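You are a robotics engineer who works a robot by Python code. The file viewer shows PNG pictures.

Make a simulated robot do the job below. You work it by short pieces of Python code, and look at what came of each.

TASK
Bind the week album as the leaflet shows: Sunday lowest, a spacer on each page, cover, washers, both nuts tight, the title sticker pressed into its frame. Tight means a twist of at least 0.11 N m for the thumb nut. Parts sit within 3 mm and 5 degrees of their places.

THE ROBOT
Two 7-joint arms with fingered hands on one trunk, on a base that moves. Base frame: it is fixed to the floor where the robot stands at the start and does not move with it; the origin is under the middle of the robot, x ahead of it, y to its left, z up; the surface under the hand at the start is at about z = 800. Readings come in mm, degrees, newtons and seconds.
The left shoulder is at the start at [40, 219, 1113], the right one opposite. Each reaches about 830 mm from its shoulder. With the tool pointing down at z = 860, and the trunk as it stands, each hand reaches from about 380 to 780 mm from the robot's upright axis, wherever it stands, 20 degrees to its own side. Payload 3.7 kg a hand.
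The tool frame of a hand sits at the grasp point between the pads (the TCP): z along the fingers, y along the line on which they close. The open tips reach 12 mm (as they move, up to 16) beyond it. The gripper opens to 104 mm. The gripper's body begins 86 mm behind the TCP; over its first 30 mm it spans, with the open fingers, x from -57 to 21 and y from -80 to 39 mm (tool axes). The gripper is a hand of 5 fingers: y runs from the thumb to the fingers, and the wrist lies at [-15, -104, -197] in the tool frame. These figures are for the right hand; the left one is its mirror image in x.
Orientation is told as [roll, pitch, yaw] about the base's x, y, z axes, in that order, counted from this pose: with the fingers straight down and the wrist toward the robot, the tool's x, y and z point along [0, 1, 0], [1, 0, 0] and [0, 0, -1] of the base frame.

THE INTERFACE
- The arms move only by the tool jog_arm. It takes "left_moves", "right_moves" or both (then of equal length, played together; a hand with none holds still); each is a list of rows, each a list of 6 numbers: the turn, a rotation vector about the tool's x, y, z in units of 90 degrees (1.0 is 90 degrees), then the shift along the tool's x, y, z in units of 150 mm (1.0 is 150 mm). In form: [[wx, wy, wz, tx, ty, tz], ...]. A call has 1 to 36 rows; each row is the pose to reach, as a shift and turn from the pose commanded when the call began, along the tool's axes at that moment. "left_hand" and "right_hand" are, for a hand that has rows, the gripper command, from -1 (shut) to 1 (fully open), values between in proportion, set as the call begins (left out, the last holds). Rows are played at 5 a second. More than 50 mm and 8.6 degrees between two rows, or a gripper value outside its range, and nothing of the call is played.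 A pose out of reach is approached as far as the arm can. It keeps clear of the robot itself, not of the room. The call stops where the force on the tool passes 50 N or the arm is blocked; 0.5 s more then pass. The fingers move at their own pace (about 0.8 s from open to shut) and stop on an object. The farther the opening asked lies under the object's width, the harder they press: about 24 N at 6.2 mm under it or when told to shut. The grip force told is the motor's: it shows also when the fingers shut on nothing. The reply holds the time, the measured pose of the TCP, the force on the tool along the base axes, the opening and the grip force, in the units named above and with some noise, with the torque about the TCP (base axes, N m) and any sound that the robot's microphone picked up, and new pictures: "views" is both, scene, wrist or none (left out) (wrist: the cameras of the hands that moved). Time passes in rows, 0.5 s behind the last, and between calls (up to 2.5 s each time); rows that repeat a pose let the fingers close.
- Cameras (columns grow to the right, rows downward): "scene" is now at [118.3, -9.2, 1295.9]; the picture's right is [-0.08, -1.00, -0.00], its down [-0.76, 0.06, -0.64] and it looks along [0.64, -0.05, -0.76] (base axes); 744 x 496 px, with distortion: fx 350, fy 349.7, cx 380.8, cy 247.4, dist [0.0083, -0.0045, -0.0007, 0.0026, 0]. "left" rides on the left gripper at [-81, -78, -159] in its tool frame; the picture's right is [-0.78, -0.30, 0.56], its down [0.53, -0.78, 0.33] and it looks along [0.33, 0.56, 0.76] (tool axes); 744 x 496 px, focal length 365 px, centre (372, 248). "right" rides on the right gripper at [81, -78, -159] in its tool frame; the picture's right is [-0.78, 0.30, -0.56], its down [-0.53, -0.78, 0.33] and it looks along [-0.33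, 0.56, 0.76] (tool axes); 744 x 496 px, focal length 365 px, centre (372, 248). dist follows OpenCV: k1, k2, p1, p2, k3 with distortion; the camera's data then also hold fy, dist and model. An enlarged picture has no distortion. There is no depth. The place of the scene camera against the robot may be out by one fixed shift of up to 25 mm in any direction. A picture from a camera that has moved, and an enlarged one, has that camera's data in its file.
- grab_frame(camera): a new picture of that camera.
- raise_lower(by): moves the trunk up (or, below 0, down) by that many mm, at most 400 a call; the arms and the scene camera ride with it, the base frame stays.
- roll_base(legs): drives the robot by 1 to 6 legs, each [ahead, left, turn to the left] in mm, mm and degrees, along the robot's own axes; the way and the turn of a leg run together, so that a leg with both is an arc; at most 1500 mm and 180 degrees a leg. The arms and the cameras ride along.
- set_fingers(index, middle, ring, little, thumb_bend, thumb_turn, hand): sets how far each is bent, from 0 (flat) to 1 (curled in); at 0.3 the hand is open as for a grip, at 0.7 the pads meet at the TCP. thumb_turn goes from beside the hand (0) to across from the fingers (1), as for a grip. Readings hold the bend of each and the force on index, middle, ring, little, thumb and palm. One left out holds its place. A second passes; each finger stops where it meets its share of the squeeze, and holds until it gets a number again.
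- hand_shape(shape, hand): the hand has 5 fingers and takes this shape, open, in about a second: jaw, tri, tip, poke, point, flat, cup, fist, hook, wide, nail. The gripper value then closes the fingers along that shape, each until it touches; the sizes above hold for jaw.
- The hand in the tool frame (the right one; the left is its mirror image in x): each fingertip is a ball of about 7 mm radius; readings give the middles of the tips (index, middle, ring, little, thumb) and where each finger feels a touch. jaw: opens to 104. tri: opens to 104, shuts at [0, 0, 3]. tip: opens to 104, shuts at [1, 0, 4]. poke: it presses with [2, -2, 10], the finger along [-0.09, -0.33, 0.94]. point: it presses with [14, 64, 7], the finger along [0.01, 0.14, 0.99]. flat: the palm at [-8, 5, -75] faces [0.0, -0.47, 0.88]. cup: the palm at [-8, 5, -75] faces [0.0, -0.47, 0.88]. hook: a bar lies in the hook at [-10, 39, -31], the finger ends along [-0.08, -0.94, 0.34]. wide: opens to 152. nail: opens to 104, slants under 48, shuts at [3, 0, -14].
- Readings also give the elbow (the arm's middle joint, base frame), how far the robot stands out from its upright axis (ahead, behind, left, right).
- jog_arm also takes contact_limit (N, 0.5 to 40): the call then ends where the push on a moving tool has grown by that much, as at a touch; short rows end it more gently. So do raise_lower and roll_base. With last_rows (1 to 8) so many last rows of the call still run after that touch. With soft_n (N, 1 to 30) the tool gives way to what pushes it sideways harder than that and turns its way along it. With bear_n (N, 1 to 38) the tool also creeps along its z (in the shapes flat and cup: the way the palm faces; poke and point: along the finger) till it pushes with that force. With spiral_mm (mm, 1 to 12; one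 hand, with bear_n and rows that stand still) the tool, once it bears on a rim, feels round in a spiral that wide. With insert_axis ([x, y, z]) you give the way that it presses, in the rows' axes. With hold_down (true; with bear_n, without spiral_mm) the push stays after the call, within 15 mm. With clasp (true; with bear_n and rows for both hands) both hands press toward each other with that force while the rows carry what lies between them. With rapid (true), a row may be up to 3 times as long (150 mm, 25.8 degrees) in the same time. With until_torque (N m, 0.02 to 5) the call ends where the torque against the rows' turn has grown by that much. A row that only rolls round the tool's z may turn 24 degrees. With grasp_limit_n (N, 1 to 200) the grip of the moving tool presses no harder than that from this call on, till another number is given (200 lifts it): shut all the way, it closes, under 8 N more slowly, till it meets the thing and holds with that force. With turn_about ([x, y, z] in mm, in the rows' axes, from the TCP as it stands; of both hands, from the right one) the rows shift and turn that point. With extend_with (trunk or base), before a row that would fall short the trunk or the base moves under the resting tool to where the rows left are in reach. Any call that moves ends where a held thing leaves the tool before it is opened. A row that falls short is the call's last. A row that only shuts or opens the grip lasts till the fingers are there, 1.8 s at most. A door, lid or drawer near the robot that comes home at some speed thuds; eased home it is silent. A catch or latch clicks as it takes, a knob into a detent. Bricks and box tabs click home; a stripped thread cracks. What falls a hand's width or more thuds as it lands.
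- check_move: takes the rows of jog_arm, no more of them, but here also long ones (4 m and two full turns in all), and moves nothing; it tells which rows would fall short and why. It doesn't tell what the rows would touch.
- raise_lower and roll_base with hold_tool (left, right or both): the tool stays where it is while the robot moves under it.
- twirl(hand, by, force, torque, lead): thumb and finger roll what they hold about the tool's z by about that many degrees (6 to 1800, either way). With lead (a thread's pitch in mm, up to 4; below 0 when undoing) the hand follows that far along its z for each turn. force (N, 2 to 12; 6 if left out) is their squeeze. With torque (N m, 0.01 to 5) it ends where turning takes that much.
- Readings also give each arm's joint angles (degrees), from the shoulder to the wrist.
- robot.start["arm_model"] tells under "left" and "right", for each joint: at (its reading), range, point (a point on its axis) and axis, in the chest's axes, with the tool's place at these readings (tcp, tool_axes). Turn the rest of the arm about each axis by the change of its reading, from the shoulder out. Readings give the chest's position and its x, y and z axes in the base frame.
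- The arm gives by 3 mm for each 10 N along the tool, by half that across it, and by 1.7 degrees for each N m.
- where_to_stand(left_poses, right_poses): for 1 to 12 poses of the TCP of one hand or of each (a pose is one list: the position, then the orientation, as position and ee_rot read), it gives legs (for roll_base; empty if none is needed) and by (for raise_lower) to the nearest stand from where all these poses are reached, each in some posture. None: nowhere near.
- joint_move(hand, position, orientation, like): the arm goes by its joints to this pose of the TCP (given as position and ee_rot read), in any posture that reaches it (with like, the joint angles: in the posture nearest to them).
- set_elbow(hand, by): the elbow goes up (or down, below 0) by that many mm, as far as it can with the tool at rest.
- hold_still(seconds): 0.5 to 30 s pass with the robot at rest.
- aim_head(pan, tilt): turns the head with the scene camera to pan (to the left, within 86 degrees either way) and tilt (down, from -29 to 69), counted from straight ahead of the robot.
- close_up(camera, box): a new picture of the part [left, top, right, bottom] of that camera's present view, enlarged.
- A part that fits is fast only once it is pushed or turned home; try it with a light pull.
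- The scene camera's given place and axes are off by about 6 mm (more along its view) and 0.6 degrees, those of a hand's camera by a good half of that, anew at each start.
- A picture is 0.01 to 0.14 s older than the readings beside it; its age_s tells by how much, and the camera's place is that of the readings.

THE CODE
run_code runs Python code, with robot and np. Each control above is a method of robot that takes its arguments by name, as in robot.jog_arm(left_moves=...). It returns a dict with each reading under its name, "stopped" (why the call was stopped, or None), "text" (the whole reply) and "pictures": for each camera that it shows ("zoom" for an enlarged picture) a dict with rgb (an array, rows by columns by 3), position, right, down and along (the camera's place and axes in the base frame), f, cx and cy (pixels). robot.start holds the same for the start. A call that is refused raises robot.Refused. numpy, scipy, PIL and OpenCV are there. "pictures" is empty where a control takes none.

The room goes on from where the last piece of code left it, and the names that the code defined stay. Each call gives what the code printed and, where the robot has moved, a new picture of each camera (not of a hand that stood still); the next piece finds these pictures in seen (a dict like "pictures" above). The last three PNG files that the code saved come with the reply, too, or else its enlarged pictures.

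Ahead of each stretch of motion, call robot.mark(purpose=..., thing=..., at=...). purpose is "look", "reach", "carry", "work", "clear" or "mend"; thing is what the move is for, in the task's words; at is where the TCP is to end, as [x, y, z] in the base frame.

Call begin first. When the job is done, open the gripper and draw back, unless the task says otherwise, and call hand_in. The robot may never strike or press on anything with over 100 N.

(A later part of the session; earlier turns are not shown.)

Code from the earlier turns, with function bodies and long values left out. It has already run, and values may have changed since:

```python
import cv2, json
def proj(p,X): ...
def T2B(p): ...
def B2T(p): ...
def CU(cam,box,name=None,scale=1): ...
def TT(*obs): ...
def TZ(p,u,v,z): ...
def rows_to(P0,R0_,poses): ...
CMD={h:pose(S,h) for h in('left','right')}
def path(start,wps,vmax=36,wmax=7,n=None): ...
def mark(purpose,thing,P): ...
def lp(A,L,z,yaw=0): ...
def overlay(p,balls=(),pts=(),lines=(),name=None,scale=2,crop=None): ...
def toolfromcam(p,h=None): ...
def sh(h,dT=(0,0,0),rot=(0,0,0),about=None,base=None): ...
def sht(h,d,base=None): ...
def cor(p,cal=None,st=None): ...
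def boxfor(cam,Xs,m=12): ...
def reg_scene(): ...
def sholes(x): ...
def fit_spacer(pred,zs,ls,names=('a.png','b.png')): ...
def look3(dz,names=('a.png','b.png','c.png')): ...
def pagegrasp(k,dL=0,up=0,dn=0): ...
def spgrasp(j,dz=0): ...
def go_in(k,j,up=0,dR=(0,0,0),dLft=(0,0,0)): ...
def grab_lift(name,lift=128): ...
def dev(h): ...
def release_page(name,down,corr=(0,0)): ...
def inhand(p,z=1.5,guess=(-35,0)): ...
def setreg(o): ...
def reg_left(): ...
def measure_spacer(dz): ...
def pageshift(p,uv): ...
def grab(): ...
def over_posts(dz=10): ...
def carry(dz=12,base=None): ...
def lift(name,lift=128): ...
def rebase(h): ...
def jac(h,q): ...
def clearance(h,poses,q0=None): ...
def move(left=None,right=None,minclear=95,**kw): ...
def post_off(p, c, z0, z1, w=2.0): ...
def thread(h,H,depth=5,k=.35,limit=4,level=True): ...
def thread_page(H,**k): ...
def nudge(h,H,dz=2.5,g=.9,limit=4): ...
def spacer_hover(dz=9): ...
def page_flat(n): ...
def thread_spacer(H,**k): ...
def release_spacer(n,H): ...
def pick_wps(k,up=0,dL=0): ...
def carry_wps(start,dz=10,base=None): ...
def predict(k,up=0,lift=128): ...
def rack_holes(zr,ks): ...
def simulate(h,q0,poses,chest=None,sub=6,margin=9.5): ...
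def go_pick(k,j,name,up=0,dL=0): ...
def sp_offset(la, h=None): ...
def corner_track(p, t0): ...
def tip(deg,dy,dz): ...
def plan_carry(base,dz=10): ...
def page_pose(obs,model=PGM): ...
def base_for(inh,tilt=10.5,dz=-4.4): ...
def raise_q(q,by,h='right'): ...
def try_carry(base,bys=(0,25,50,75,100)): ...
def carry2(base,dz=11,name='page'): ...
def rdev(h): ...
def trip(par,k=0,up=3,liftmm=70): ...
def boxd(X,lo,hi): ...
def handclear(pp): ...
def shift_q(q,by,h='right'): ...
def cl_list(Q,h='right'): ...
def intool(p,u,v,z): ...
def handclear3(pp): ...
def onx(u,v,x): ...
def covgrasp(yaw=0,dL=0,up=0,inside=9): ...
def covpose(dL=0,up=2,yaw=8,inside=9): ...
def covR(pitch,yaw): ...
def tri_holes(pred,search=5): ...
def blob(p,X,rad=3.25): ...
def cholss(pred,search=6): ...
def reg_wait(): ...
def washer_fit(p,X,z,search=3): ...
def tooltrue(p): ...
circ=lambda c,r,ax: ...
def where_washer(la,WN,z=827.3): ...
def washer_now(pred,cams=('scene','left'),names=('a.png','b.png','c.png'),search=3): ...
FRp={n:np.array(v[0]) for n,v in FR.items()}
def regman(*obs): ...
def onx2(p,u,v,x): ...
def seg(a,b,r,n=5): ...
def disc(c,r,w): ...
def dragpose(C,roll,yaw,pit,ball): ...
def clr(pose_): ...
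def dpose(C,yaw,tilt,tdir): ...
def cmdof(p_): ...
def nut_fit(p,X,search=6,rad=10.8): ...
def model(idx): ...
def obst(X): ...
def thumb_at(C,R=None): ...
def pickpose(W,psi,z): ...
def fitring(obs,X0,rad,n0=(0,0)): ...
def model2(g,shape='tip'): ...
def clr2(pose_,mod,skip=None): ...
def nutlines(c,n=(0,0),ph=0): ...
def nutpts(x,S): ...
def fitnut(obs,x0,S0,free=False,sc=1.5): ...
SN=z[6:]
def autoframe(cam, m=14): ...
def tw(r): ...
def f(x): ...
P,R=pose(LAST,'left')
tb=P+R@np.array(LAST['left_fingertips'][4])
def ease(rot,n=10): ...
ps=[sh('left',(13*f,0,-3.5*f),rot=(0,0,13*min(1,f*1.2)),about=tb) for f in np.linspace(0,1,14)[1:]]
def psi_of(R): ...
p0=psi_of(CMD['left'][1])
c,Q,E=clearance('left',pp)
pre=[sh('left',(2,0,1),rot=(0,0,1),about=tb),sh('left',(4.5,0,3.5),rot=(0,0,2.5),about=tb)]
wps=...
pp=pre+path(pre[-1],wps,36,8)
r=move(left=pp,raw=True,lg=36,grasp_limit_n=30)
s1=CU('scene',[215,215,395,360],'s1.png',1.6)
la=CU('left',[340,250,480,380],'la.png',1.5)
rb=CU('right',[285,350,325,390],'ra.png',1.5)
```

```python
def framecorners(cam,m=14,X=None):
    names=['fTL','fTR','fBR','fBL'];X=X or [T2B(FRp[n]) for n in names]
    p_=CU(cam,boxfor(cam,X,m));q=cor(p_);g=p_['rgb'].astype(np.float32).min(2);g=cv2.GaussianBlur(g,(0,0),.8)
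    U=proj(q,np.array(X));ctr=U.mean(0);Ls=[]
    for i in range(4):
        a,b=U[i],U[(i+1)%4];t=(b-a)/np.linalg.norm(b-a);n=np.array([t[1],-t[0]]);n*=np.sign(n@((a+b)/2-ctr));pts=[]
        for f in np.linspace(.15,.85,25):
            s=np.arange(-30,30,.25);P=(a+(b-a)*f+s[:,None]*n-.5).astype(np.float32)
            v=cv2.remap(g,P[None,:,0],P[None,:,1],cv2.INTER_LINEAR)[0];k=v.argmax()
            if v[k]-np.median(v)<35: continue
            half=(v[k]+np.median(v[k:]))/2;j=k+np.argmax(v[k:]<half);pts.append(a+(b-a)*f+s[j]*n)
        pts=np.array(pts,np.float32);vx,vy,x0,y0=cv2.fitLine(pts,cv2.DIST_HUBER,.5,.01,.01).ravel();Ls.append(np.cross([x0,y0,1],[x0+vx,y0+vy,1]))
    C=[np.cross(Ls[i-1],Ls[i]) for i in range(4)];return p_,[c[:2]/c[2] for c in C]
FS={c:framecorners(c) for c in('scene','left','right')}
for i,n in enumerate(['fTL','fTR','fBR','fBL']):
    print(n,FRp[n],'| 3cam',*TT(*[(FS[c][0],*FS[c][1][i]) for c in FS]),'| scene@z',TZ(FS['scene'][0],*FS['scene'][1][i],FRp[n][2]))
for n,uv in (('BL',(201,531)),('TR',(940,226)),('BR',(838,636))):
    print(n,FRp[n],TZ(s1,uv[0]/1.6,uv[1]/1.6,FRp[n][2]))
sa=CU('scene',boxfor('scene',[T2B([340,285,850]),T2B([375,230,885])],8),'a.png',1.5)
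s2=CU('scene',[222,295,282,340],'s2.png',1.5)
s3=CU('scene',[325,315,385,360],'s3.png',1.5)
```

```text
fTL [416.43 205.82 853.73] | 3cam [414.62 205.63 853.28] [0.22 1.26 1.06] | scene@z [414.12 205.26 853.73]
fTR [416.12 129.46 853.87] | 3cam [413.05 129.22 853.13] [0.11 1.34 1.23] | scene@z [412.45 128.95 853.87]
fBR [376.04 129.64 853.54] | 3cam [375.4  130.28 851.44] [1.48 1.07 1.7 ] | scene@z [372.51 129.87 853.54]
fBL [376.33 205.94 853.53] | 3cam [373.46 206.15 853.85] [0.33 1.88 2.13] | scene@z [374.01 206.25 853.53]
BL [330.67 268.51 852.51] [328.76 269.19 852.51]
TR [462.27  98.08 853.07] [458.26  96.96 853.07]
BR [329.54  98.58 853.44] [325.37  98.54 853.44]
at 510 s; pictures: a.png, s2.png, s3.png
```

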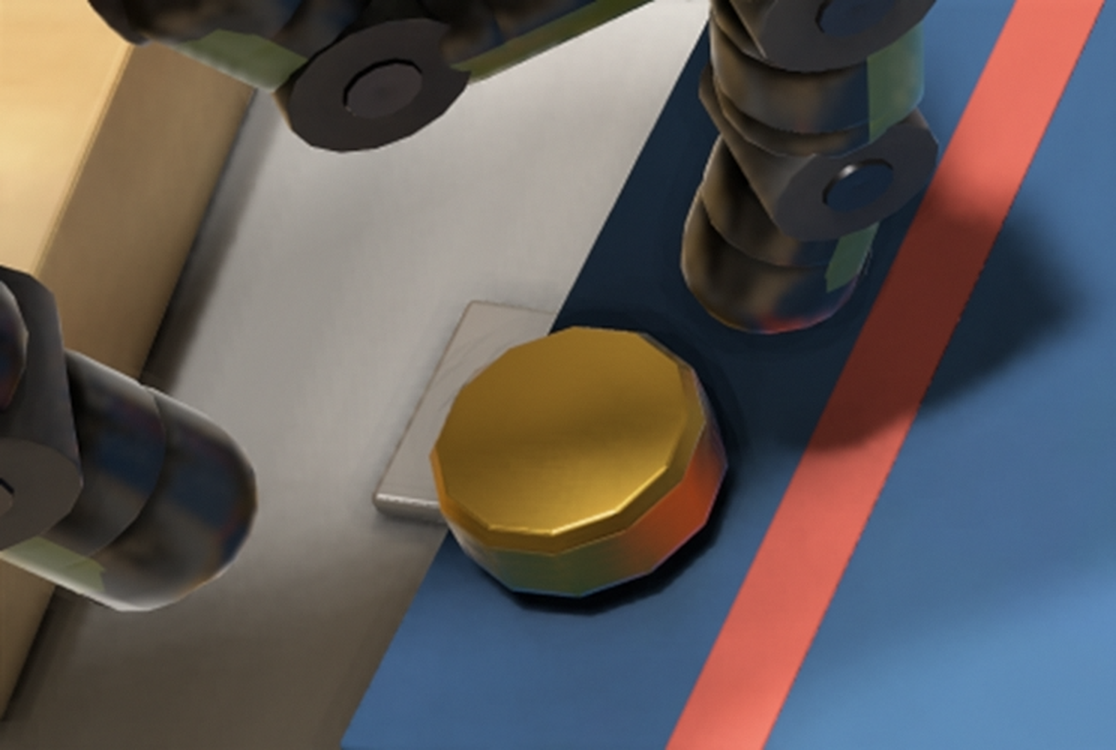

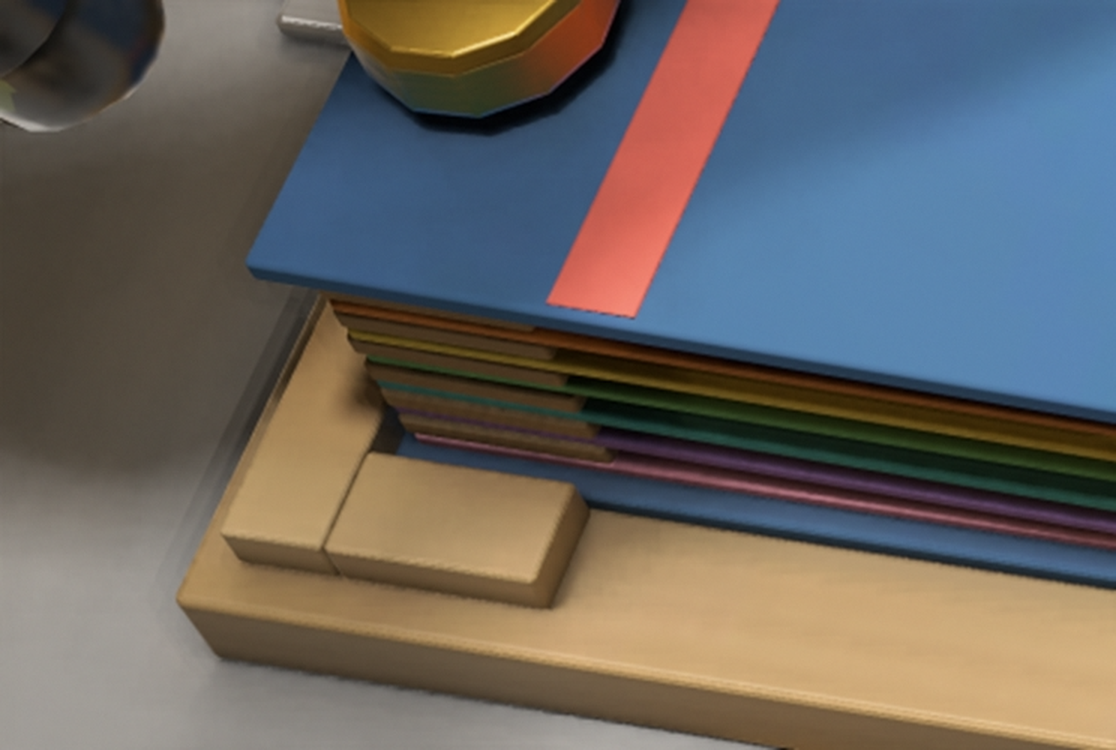

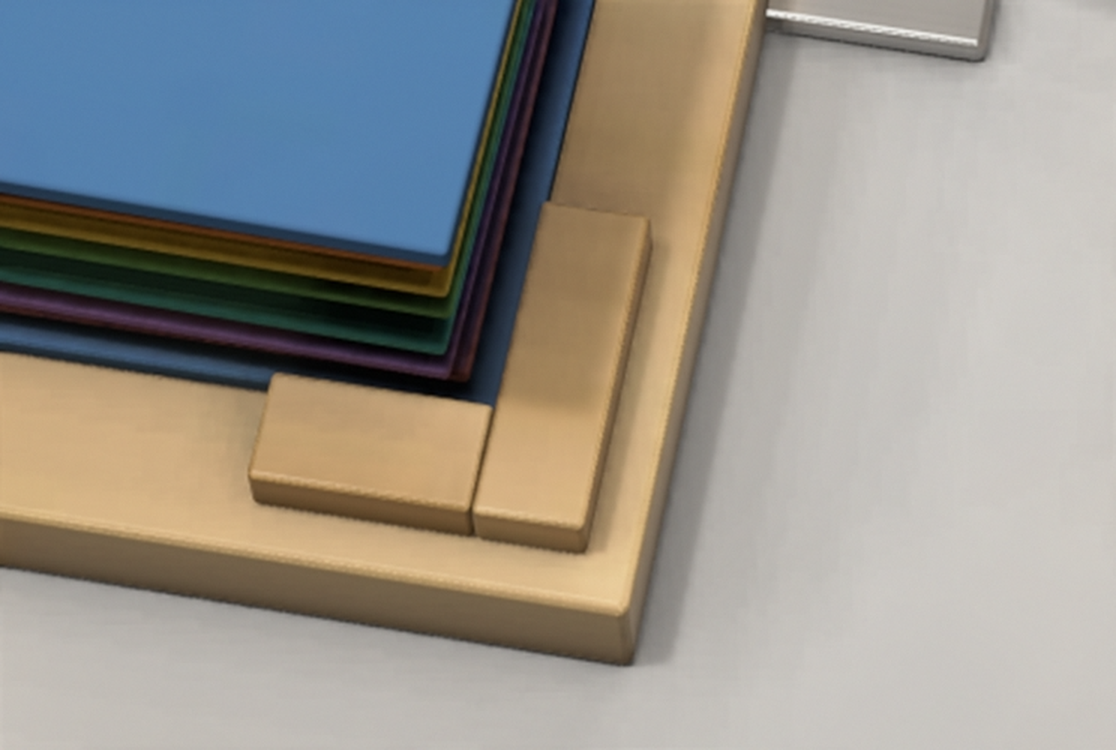

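```python
rc=CU('right',[250,140,350,240],'rc.png',1.5)
s4=CU('scene',[345,245,385,280],'s4.png',1.5)
os_=(sa,[[(689,415),(667,466),(615,510),(550,531),(490,528),(449,497)],[(678,478),(622,528),(553,551),(487,545)],[(726,463),(706,521),(649,574),(580,597),(514,591)]])
ol=(la,[[(396,387),(409,334),(444,295),(489,277),(533,286),(565,320),(578,371),(568,425),(535,466),(488,485),(442,474),(408,440)],[(580,318),(594,373),(582,431),(546,476),(495,498)],[(611,331),(624,386),(613,442),(578,488),(527,509)]])
z=fitnut([os_,ol],[354,257.5,864],SN)
Pt,Rt=toolfromcam(la);print('tcp',B2T(Pt),'tool',Rt.T@(T2B(z[:3])-Pt))
or_=(rb,[[(739,431),(833,478),(893,529)],[(748,395),(852,447),(919,504)],[(800,265),(903,318),(964,372)]])
z3=fitnut([os_,ol,or_],[354,257.5,864],SN)
overlay(rb,lines=[list(g)+[g[0]] for g in nutpts(z[:6],SN)],name='ra.png',scale=1.5)
```

```text
nut [355.64 256.84 866.03  -0.04  -0.01 -13.98] tilt deg [-2.1 -0.4] rms 0.4 max 1.23
tcp [351.16 258.58 883.72] tool [ 2.51  4.26 17.66]
nut [355.65 256.71 865.63  -0.02  -0.02  15.36] tilt deg [-0.9 -1. ] rms 0.58 max 1.52
at 510 s; pictures: rc.png, s4.png, ra.png
```

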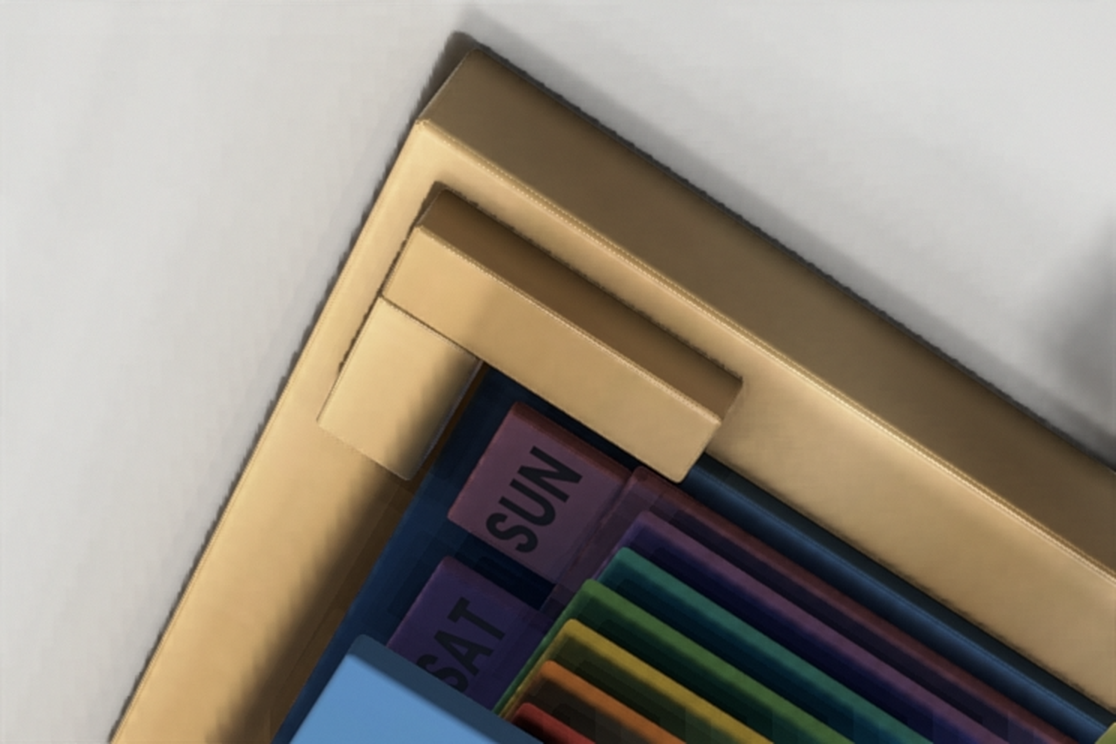

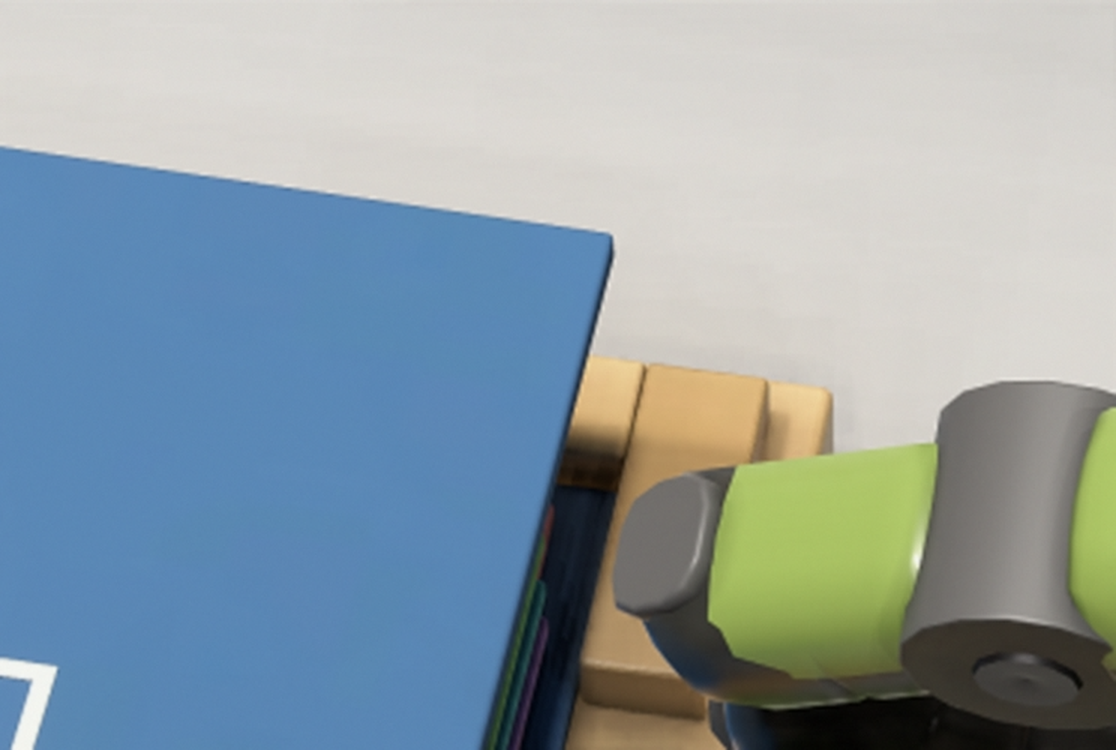

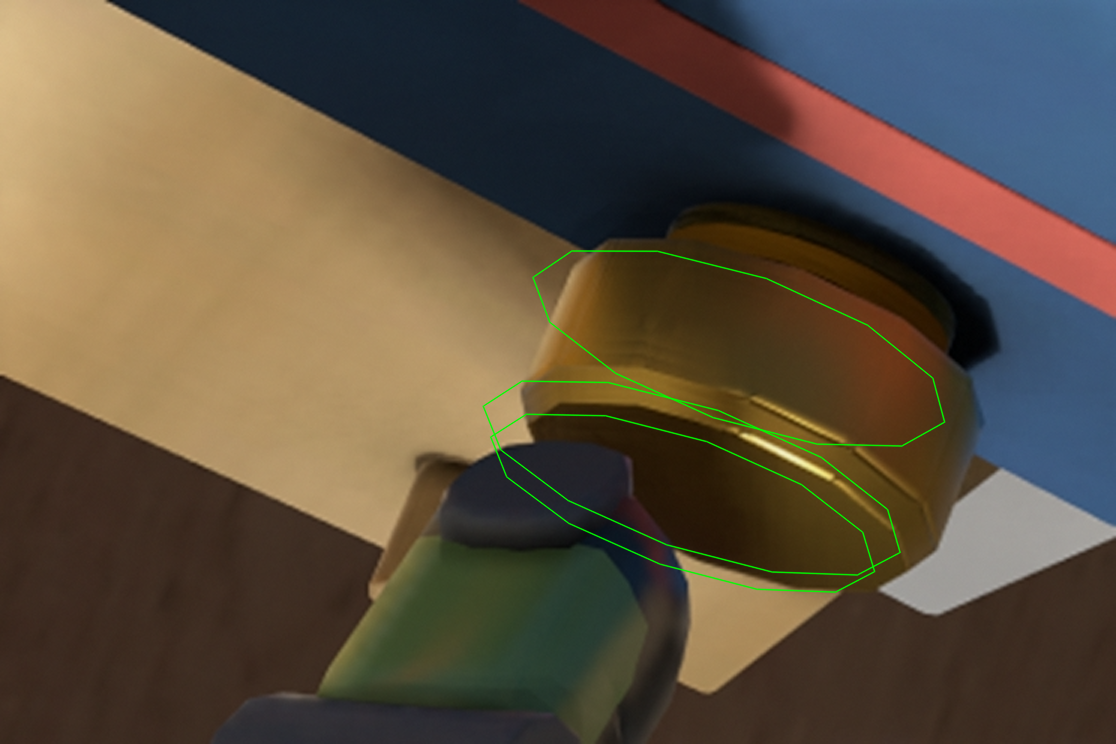

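```python
d=B2T(Rt@np.array([3.0,4.7,0]));print(d)
ps=[sh('left',(d[0]*f,d[1]*f,dz),rot=(0,0,-9.5*f)) for f,dz in ((.4,-2),(.8,-6),(1,-11),(1,-16),(1,-19.5))]
mark('reach','thumb nut',ps[-1][0])
r=move(left=ps,raw=True,contact_limit=3)
p=reg_scene()
la=CU('left',[330,250,450,380],'la.png',1.5)
sa=CU('scene',boxfor('scene',[T2B([340,285,850]),T2B([375,230,885])],8),'a.png',1.5)
rb=CU('right',[285,350,325,390],'ra.png',1.5)
```

```text
[ 5.31 -1.71 -0.04]
t 510.9 stopped None chest [1.5, 0.9, 1115.1]
left T [354.79 252.92 864.7 ] err [-5.52 -2.37 -3.8 ] [-0.18  0.71 -0.5 ] F [-0.02  0.51  0.4 ] M [ 0.01 -0.02  0.01] gap 35.5 gf 0.0 [0.0, 0.1, 0.0, 0.0, 0.1, 0.0]
   q [105.1, 59.2, -118.9, 116.0, 109.0, -38.8, -29.9] elb [  93.  519. 1152.] tips [[-0.8, 25.3, 4.2], [8.2, -2.4, -47.6], [25.5, -7.1, -55.7], [35.9, -8.3, -60.6], [0.2, -25.7, 3.1]]
scene reg [ 0.03  0.06 -0.03 -0.01  0.   -0.  ] {'c1': 1.1, 'c2': 0.2, 'c3': 0.1, 'jNL': 0.1}
at 511 s; pictures: scene, left, la.png, a.png, ra.png
```

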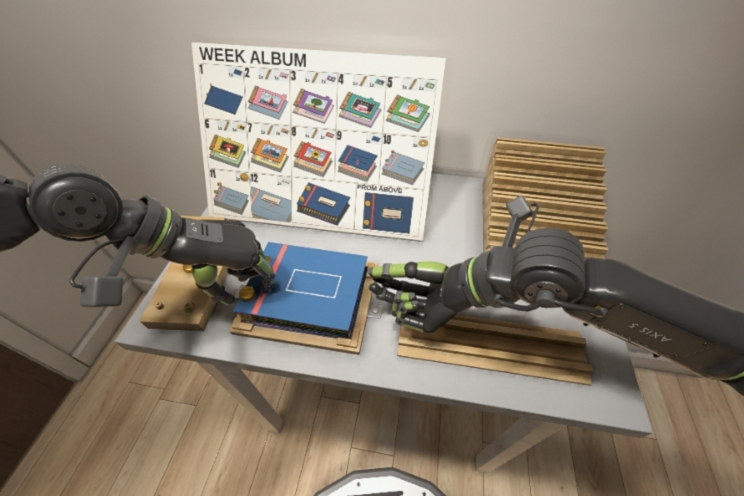

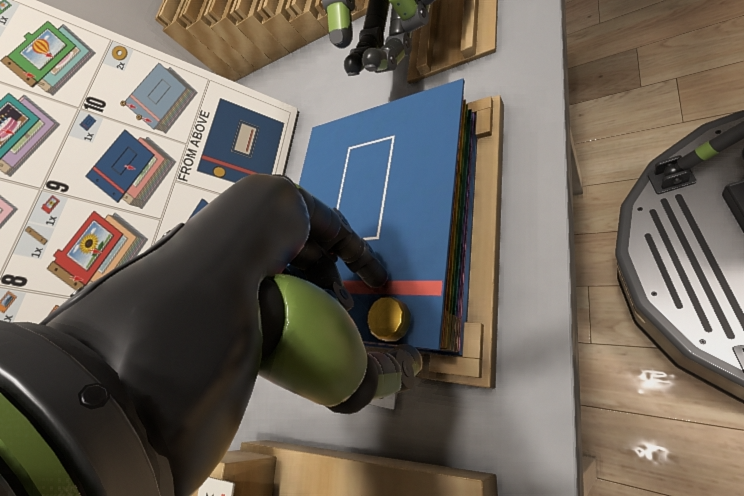

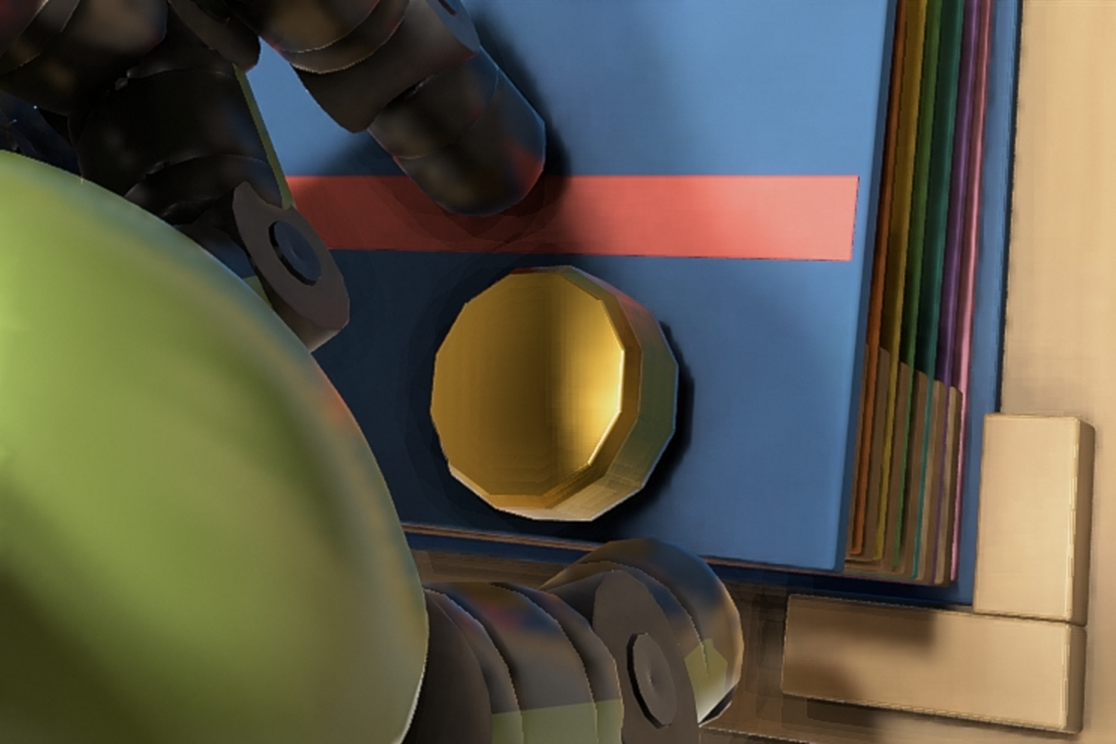

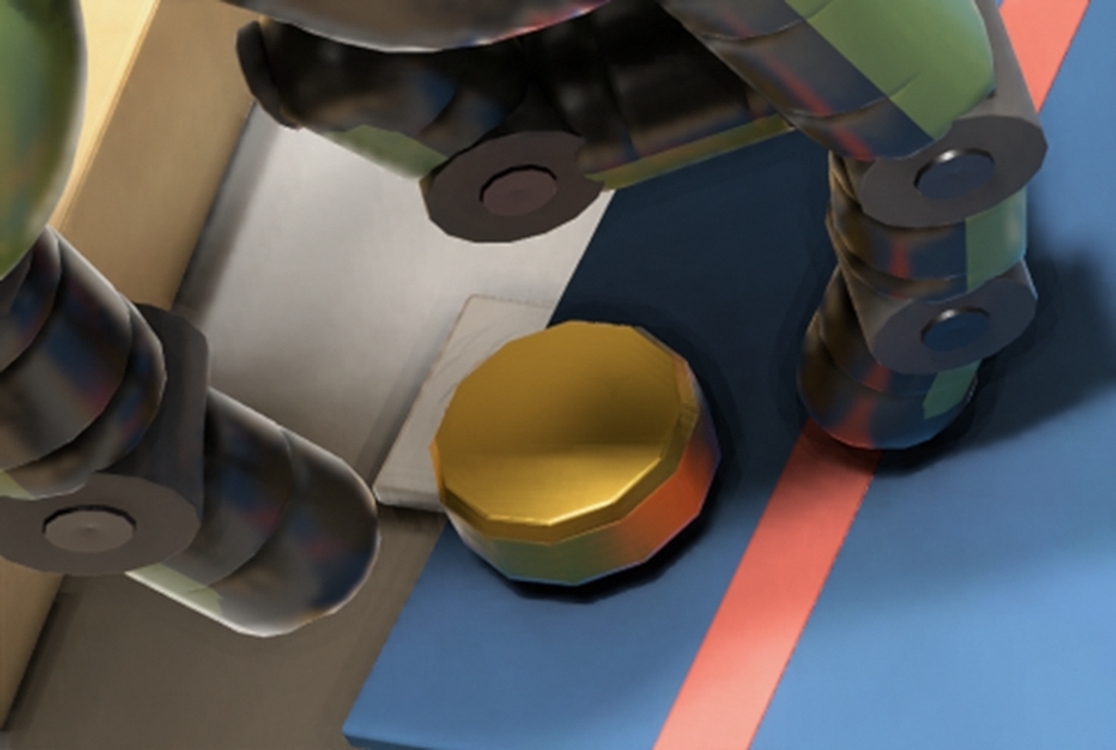

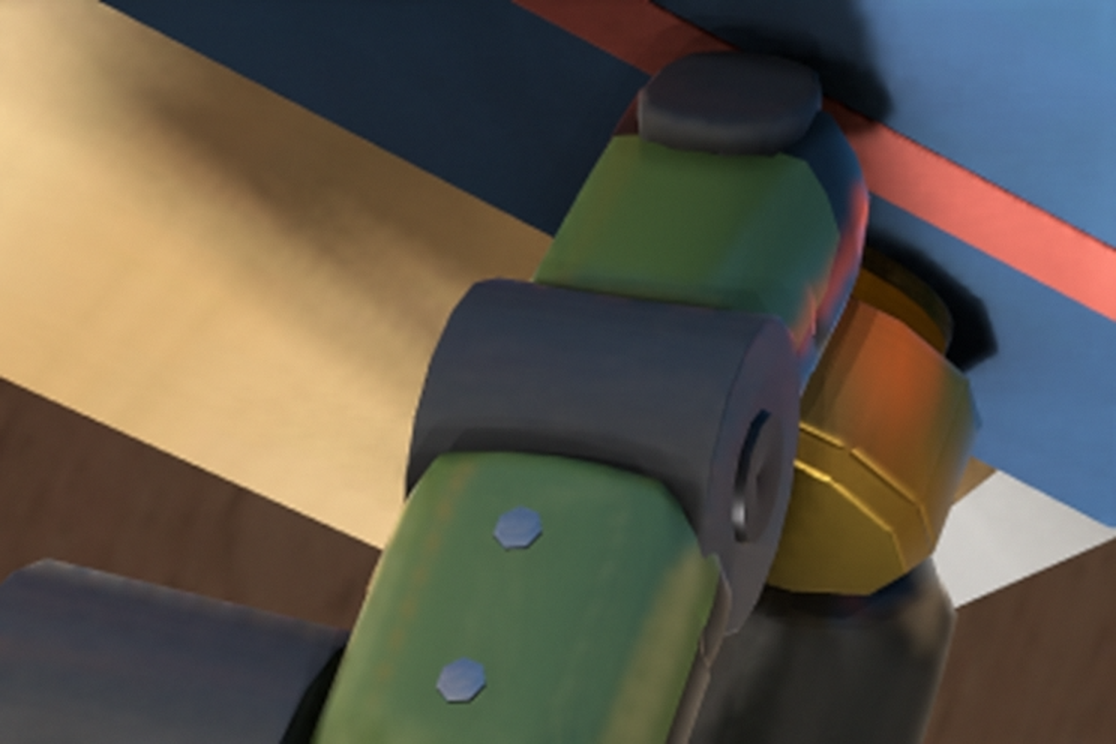

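```python
os_=(sa,[[(681,408),(661,459),(612,503),(550,524),(489,521),(447,489)],[(672,470),(618,521),(552,543),(485,538)],[(718,452),(699,511),(643,563),(575,586),(512,580)]])
ol=(la,[[(431,413),(437,356),(467,305),(513,274),(562,273),(602,300),(623,349),(620,408),(592,461),(545,492),(494,494),(451,465)],[(618,297),(640,351),(637,413),(605,470),(554,506)],[(657,316),(677,368),(674,430),(642,487),(591,520)]])
z=fitnut([os_,ol],[354,257.5,864],SN)
Pt,Rt=toolfromcam(la);print('tcp',B2T(Pt),'tool',Rt.T@(T2B(z[:3])-Pt))
I,e=TT((la,480/1.5,145/1.5),(sa,888/1.5,368/1.5));print('idx',I,e,Rt.T@(T2B(I)-Pt))
Tb,e=TT((la,645/1.5,635/1.5),(sa,278/1.5,538/1.5));print('thumb',Tb,e,Rt.T@(T2B(Tb)-Pt))
print(Rt.T@T2B(z[:3]-(I+Tb)/2))
```

```text
nut [352.83 255.34 868.46   0.01   0.   -11.1 ] tilt deg [0.3 0. ] rms 0.34 max 0.79
tcp [353.37 253.48 864.19] tool [ 0.4  -1.9  -4.26]
idx [365.2  231.38 863.52] [0.68 0.68] [-0.84 25.06  0.55]
thumb [339.4  275.73 866.16] [0.32 0.32] [ -0.94 -26.26  -1.8 ]
[ 1.3  -1.3  -3.64]
at 511 s; pictures: none, as the robot has not moved
```

```python
t=sht('left',(1.7,-0.2,0.3))
r=move(left=[t]*5,raw=True,lg=0,grasp_limit_n=24)
print(r.get('left_mean force'))
la=CU('left',[330,250,450,380],'la.png',1.5)
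sa=CU('scene',boxfor('scene',[T2B([340,285,850]),T2B([375,230,885])],8),'a.png',1.5)
rb=CU('right',[285,350,325,390],'ra.png',1.5)
```

```text
t 512.3 stopped None chest [0.8, -0.2, 1113.3]
left T [357.27 254.15 865.7 ] err [-4.4  -2.18 -2.5 ] [-0.35  0.6  -0.5 ] F [ 1.83 -1.61  1.  ] M [-0.08 -0.02  0.03] gap 13.9 gf 24.0 [13.2, 0.0, 0.0, 0.0, 8.2, 0.0]
   q [104.8, 59.1, -118.6, 115.4, 109.5, -38.8, -30.6] elb [  92.  520. 1151.] tips [[0.4, 12.8, 5.2], [7.9, -3.1, -47.9], [25.2, -7.1, -56.1], [36.4, -7.9, -61.5], [-0.7, -18.9, 2.4]]
  >> left_touch: [[-2.8, 9.3, 7.1], -, -, -, [-0.1, -14.0, 1.5]]
[0.34, -1.17, 2.61]
at 512 s; pictures: scene, left, la.png, a.png, ra.png
```

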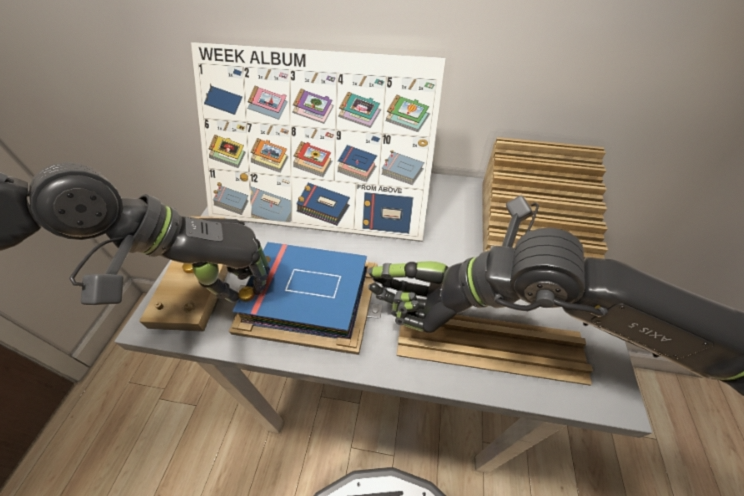

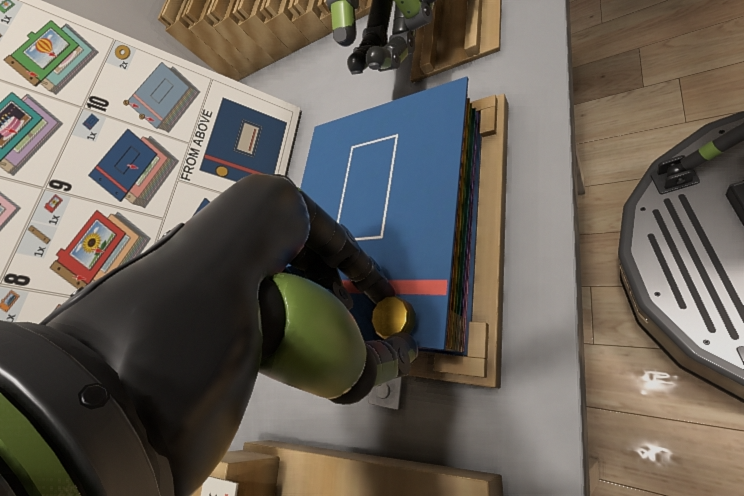

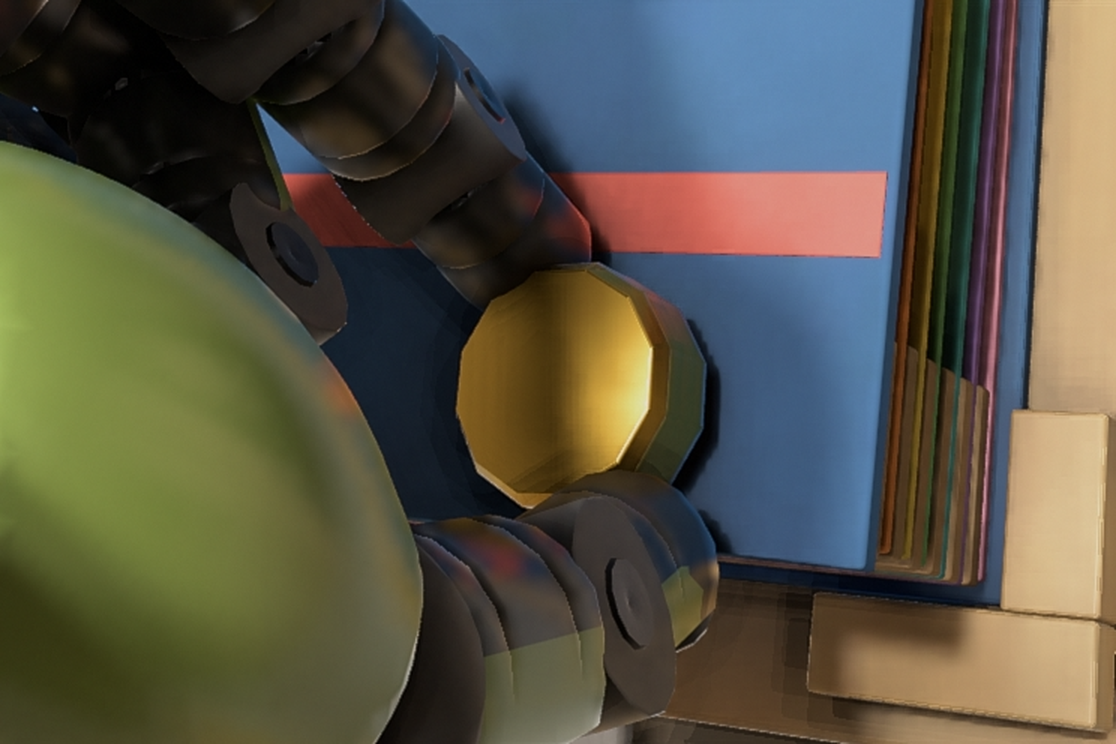

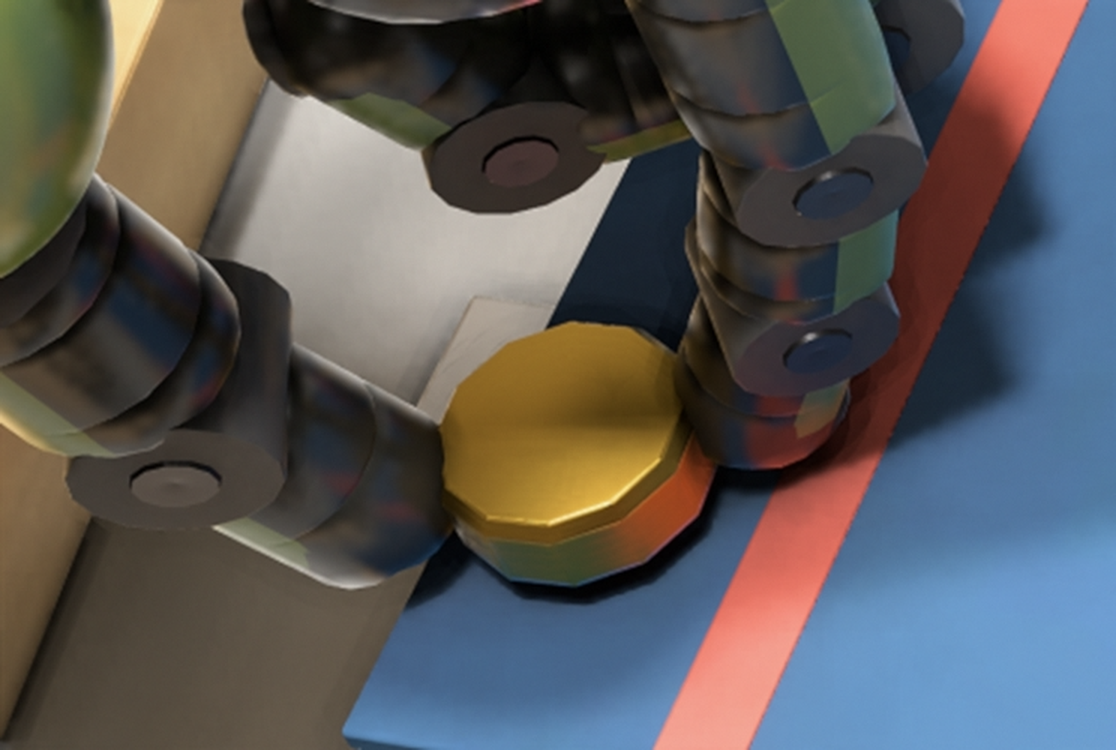

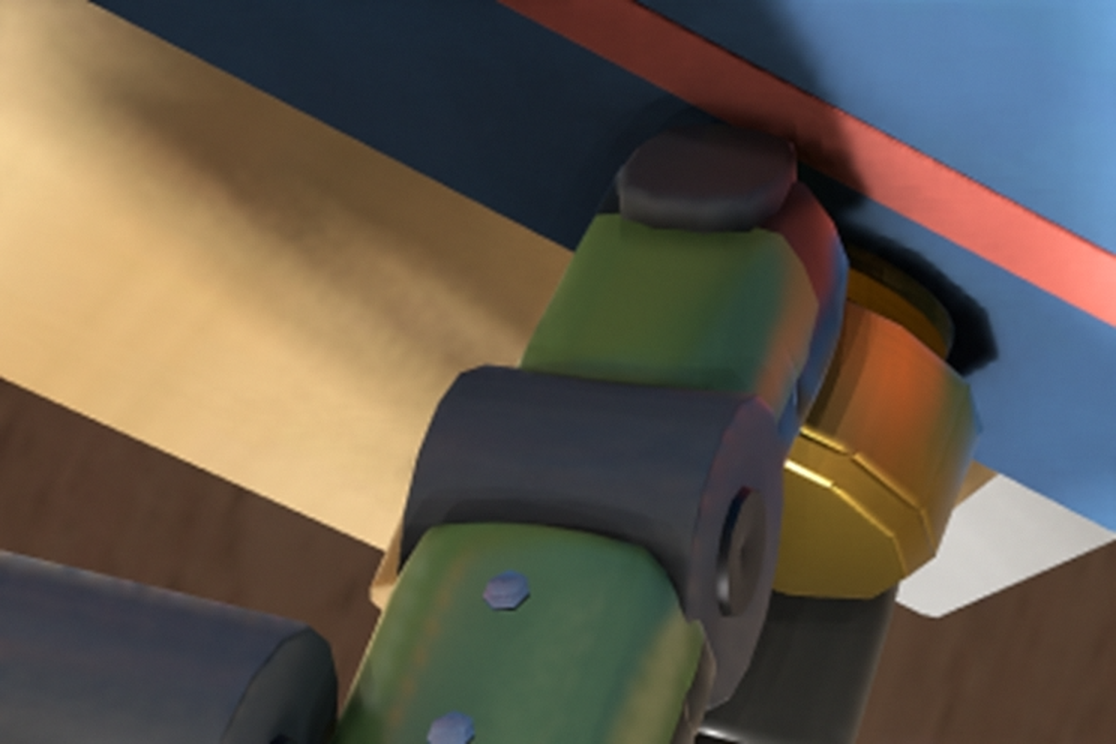

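```python
c=CMD['left'][0]+CMD['left'][1]@np.array([-0.4,-1.8,0])
ps=[sh('left',rot=(0,0,-a),about=c) for a in np.arange(2.5,25.1,2.5)]
mark('work','thumb nut',ps[-1][0])
r=move(left=ps,raw=True,until_torque=0.14)
tw(r)
la=CU('left',[330,250,450,380],'la.png',1.5)
sa=CU('scene',boxfor('scene',[T2B([340,285,850]),T2B([375,230,885])],8),'a.png',1.5)
rb=CU('right',[285,350,325,390],'ra.png',1.5)
```

```text
t 513.9 stopped stopped in row 4 (left hand): the torque grew by the amount asked; the commanded pose is now the measured one chest [1.0, -0.0, 1113.3]
left T [358.05 253.51 864.5 ] err [0. 0. 0.] [0. 0. 0.] F [ 2.1  -1.44 -0.3 ] M [-0.08 -0.04  0.13] gap 10.7 gf 23.6 [29.5, 0.1, 0.0, 0.0, 23.5, 0.1]
   q [101.5, 58.3, -114.6, 111.8, 116.3, -43.6, -43.7] elb [ 102.  518. 1143.] tips [[-1.2, 12.0, 4.5], [8.0, -2.1, -58.6], [24.8, -3.4, -64.5], [37.3, -6.0, -70.2], [-2.9, -18.2, 3.3]]
  >> left_touch: [[-1.8, 10.5, 4.7], -, -, -, [-2.1, -13.0, 2.6]]
STOP: stopped in row 4 (left hand): the torque grew by the amount asked; the commanded pose is now the measured one
clock: 513.9
left_position: [407.9, 161.5, 864.5]
left_ee_rot: [-0.6, -0.4, -81.8]
left_force: [1.7, -1.9, -0.3]
left_moment: [-0.09, -0.02, 0.13]
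left_finger_gap: 10.7
left_gripper_force: 23.6
left_shape: tip
left_finger forces: [29.5, 0.1, 0.0, 0.0, 23.5, 0.1]
left_fingertips: [[-1.2, 12.0, 4.5], [8.0, -2.1, -58.6], [24.8, -3.4, -64.5], [37.3, -6.0, -70.2], [-2.9, -18.2, 3.3]]
left_touch: [[-1.8, 10.5, 4.7], -, -, -, [-2.1, -13.0, 2.6]]
left joints allow a turn about the tool's z of: [160.0, -20.0]
stops so far: 1
stopped in row 4 (left hand): the torque grew by the amount asked; the commanded pose is now the measured one
at 514 s; pictures: scene, left, la.png, a.png, ra.png
```

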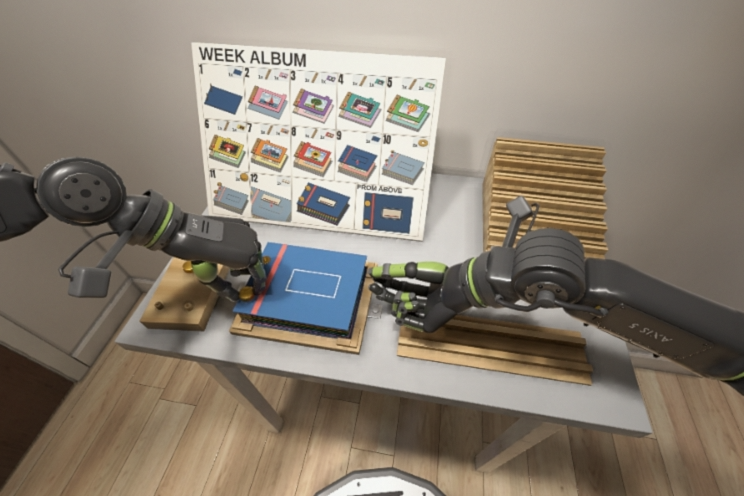

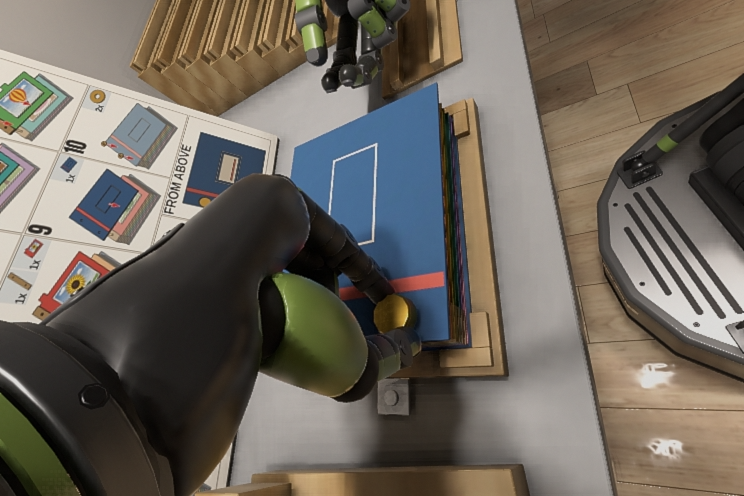

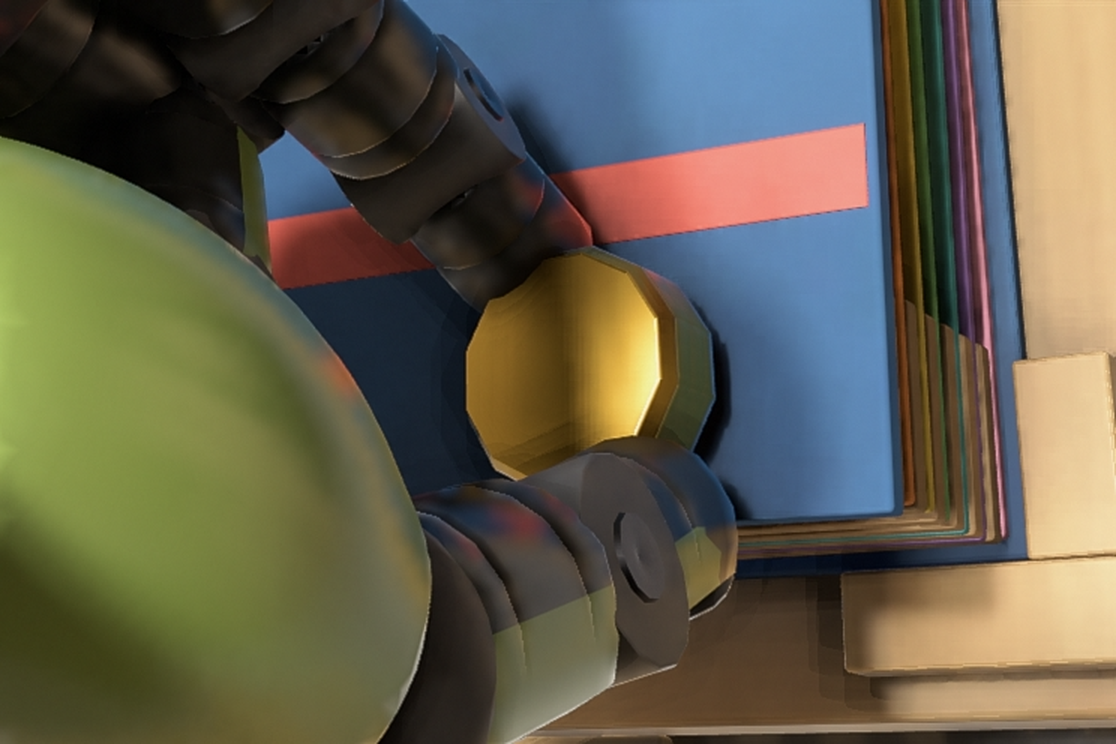

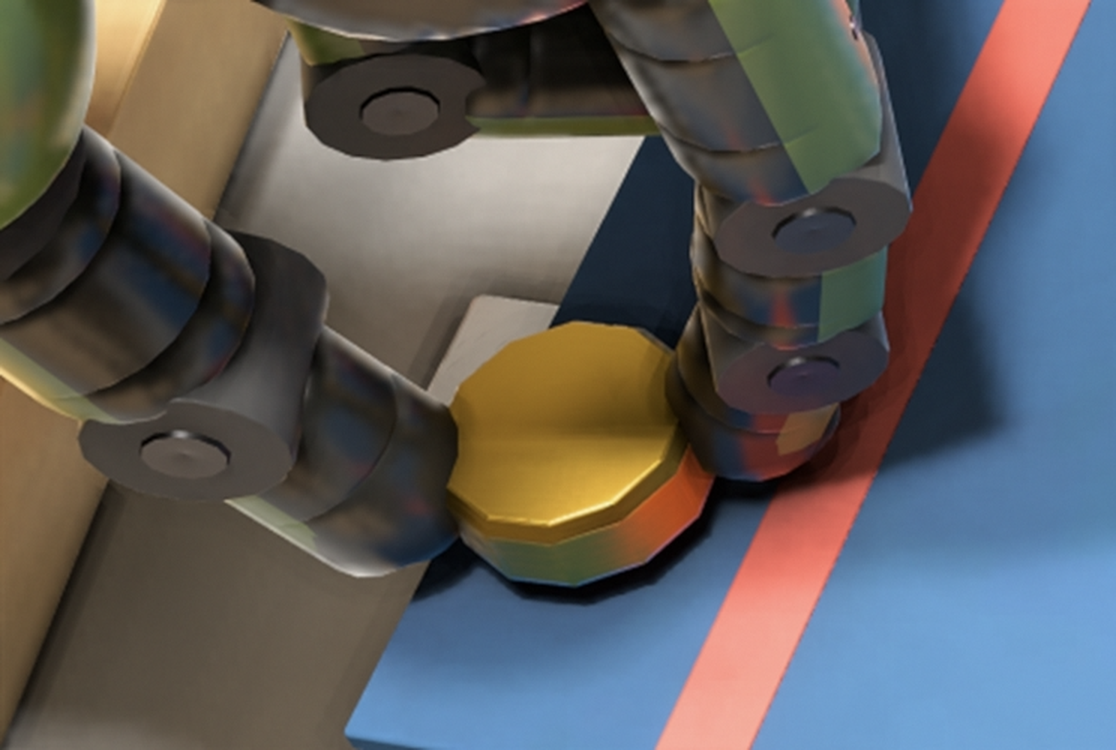

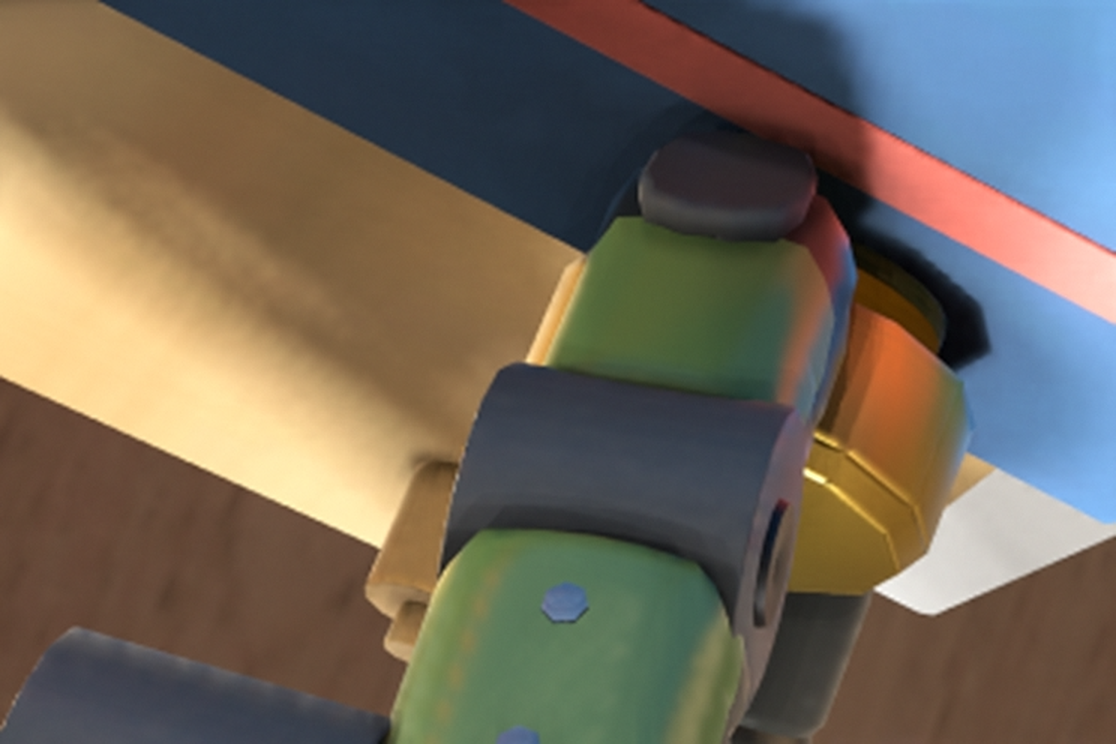

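```python
r=robot.grab_frame(camera='left');print([k for k in r.keys()]);print(r['text'][:400])
```

```text
['stopped', 'text', 'taken', 'pictures']
taken
at 514 s; pictures: none, as the robot has not moved
```

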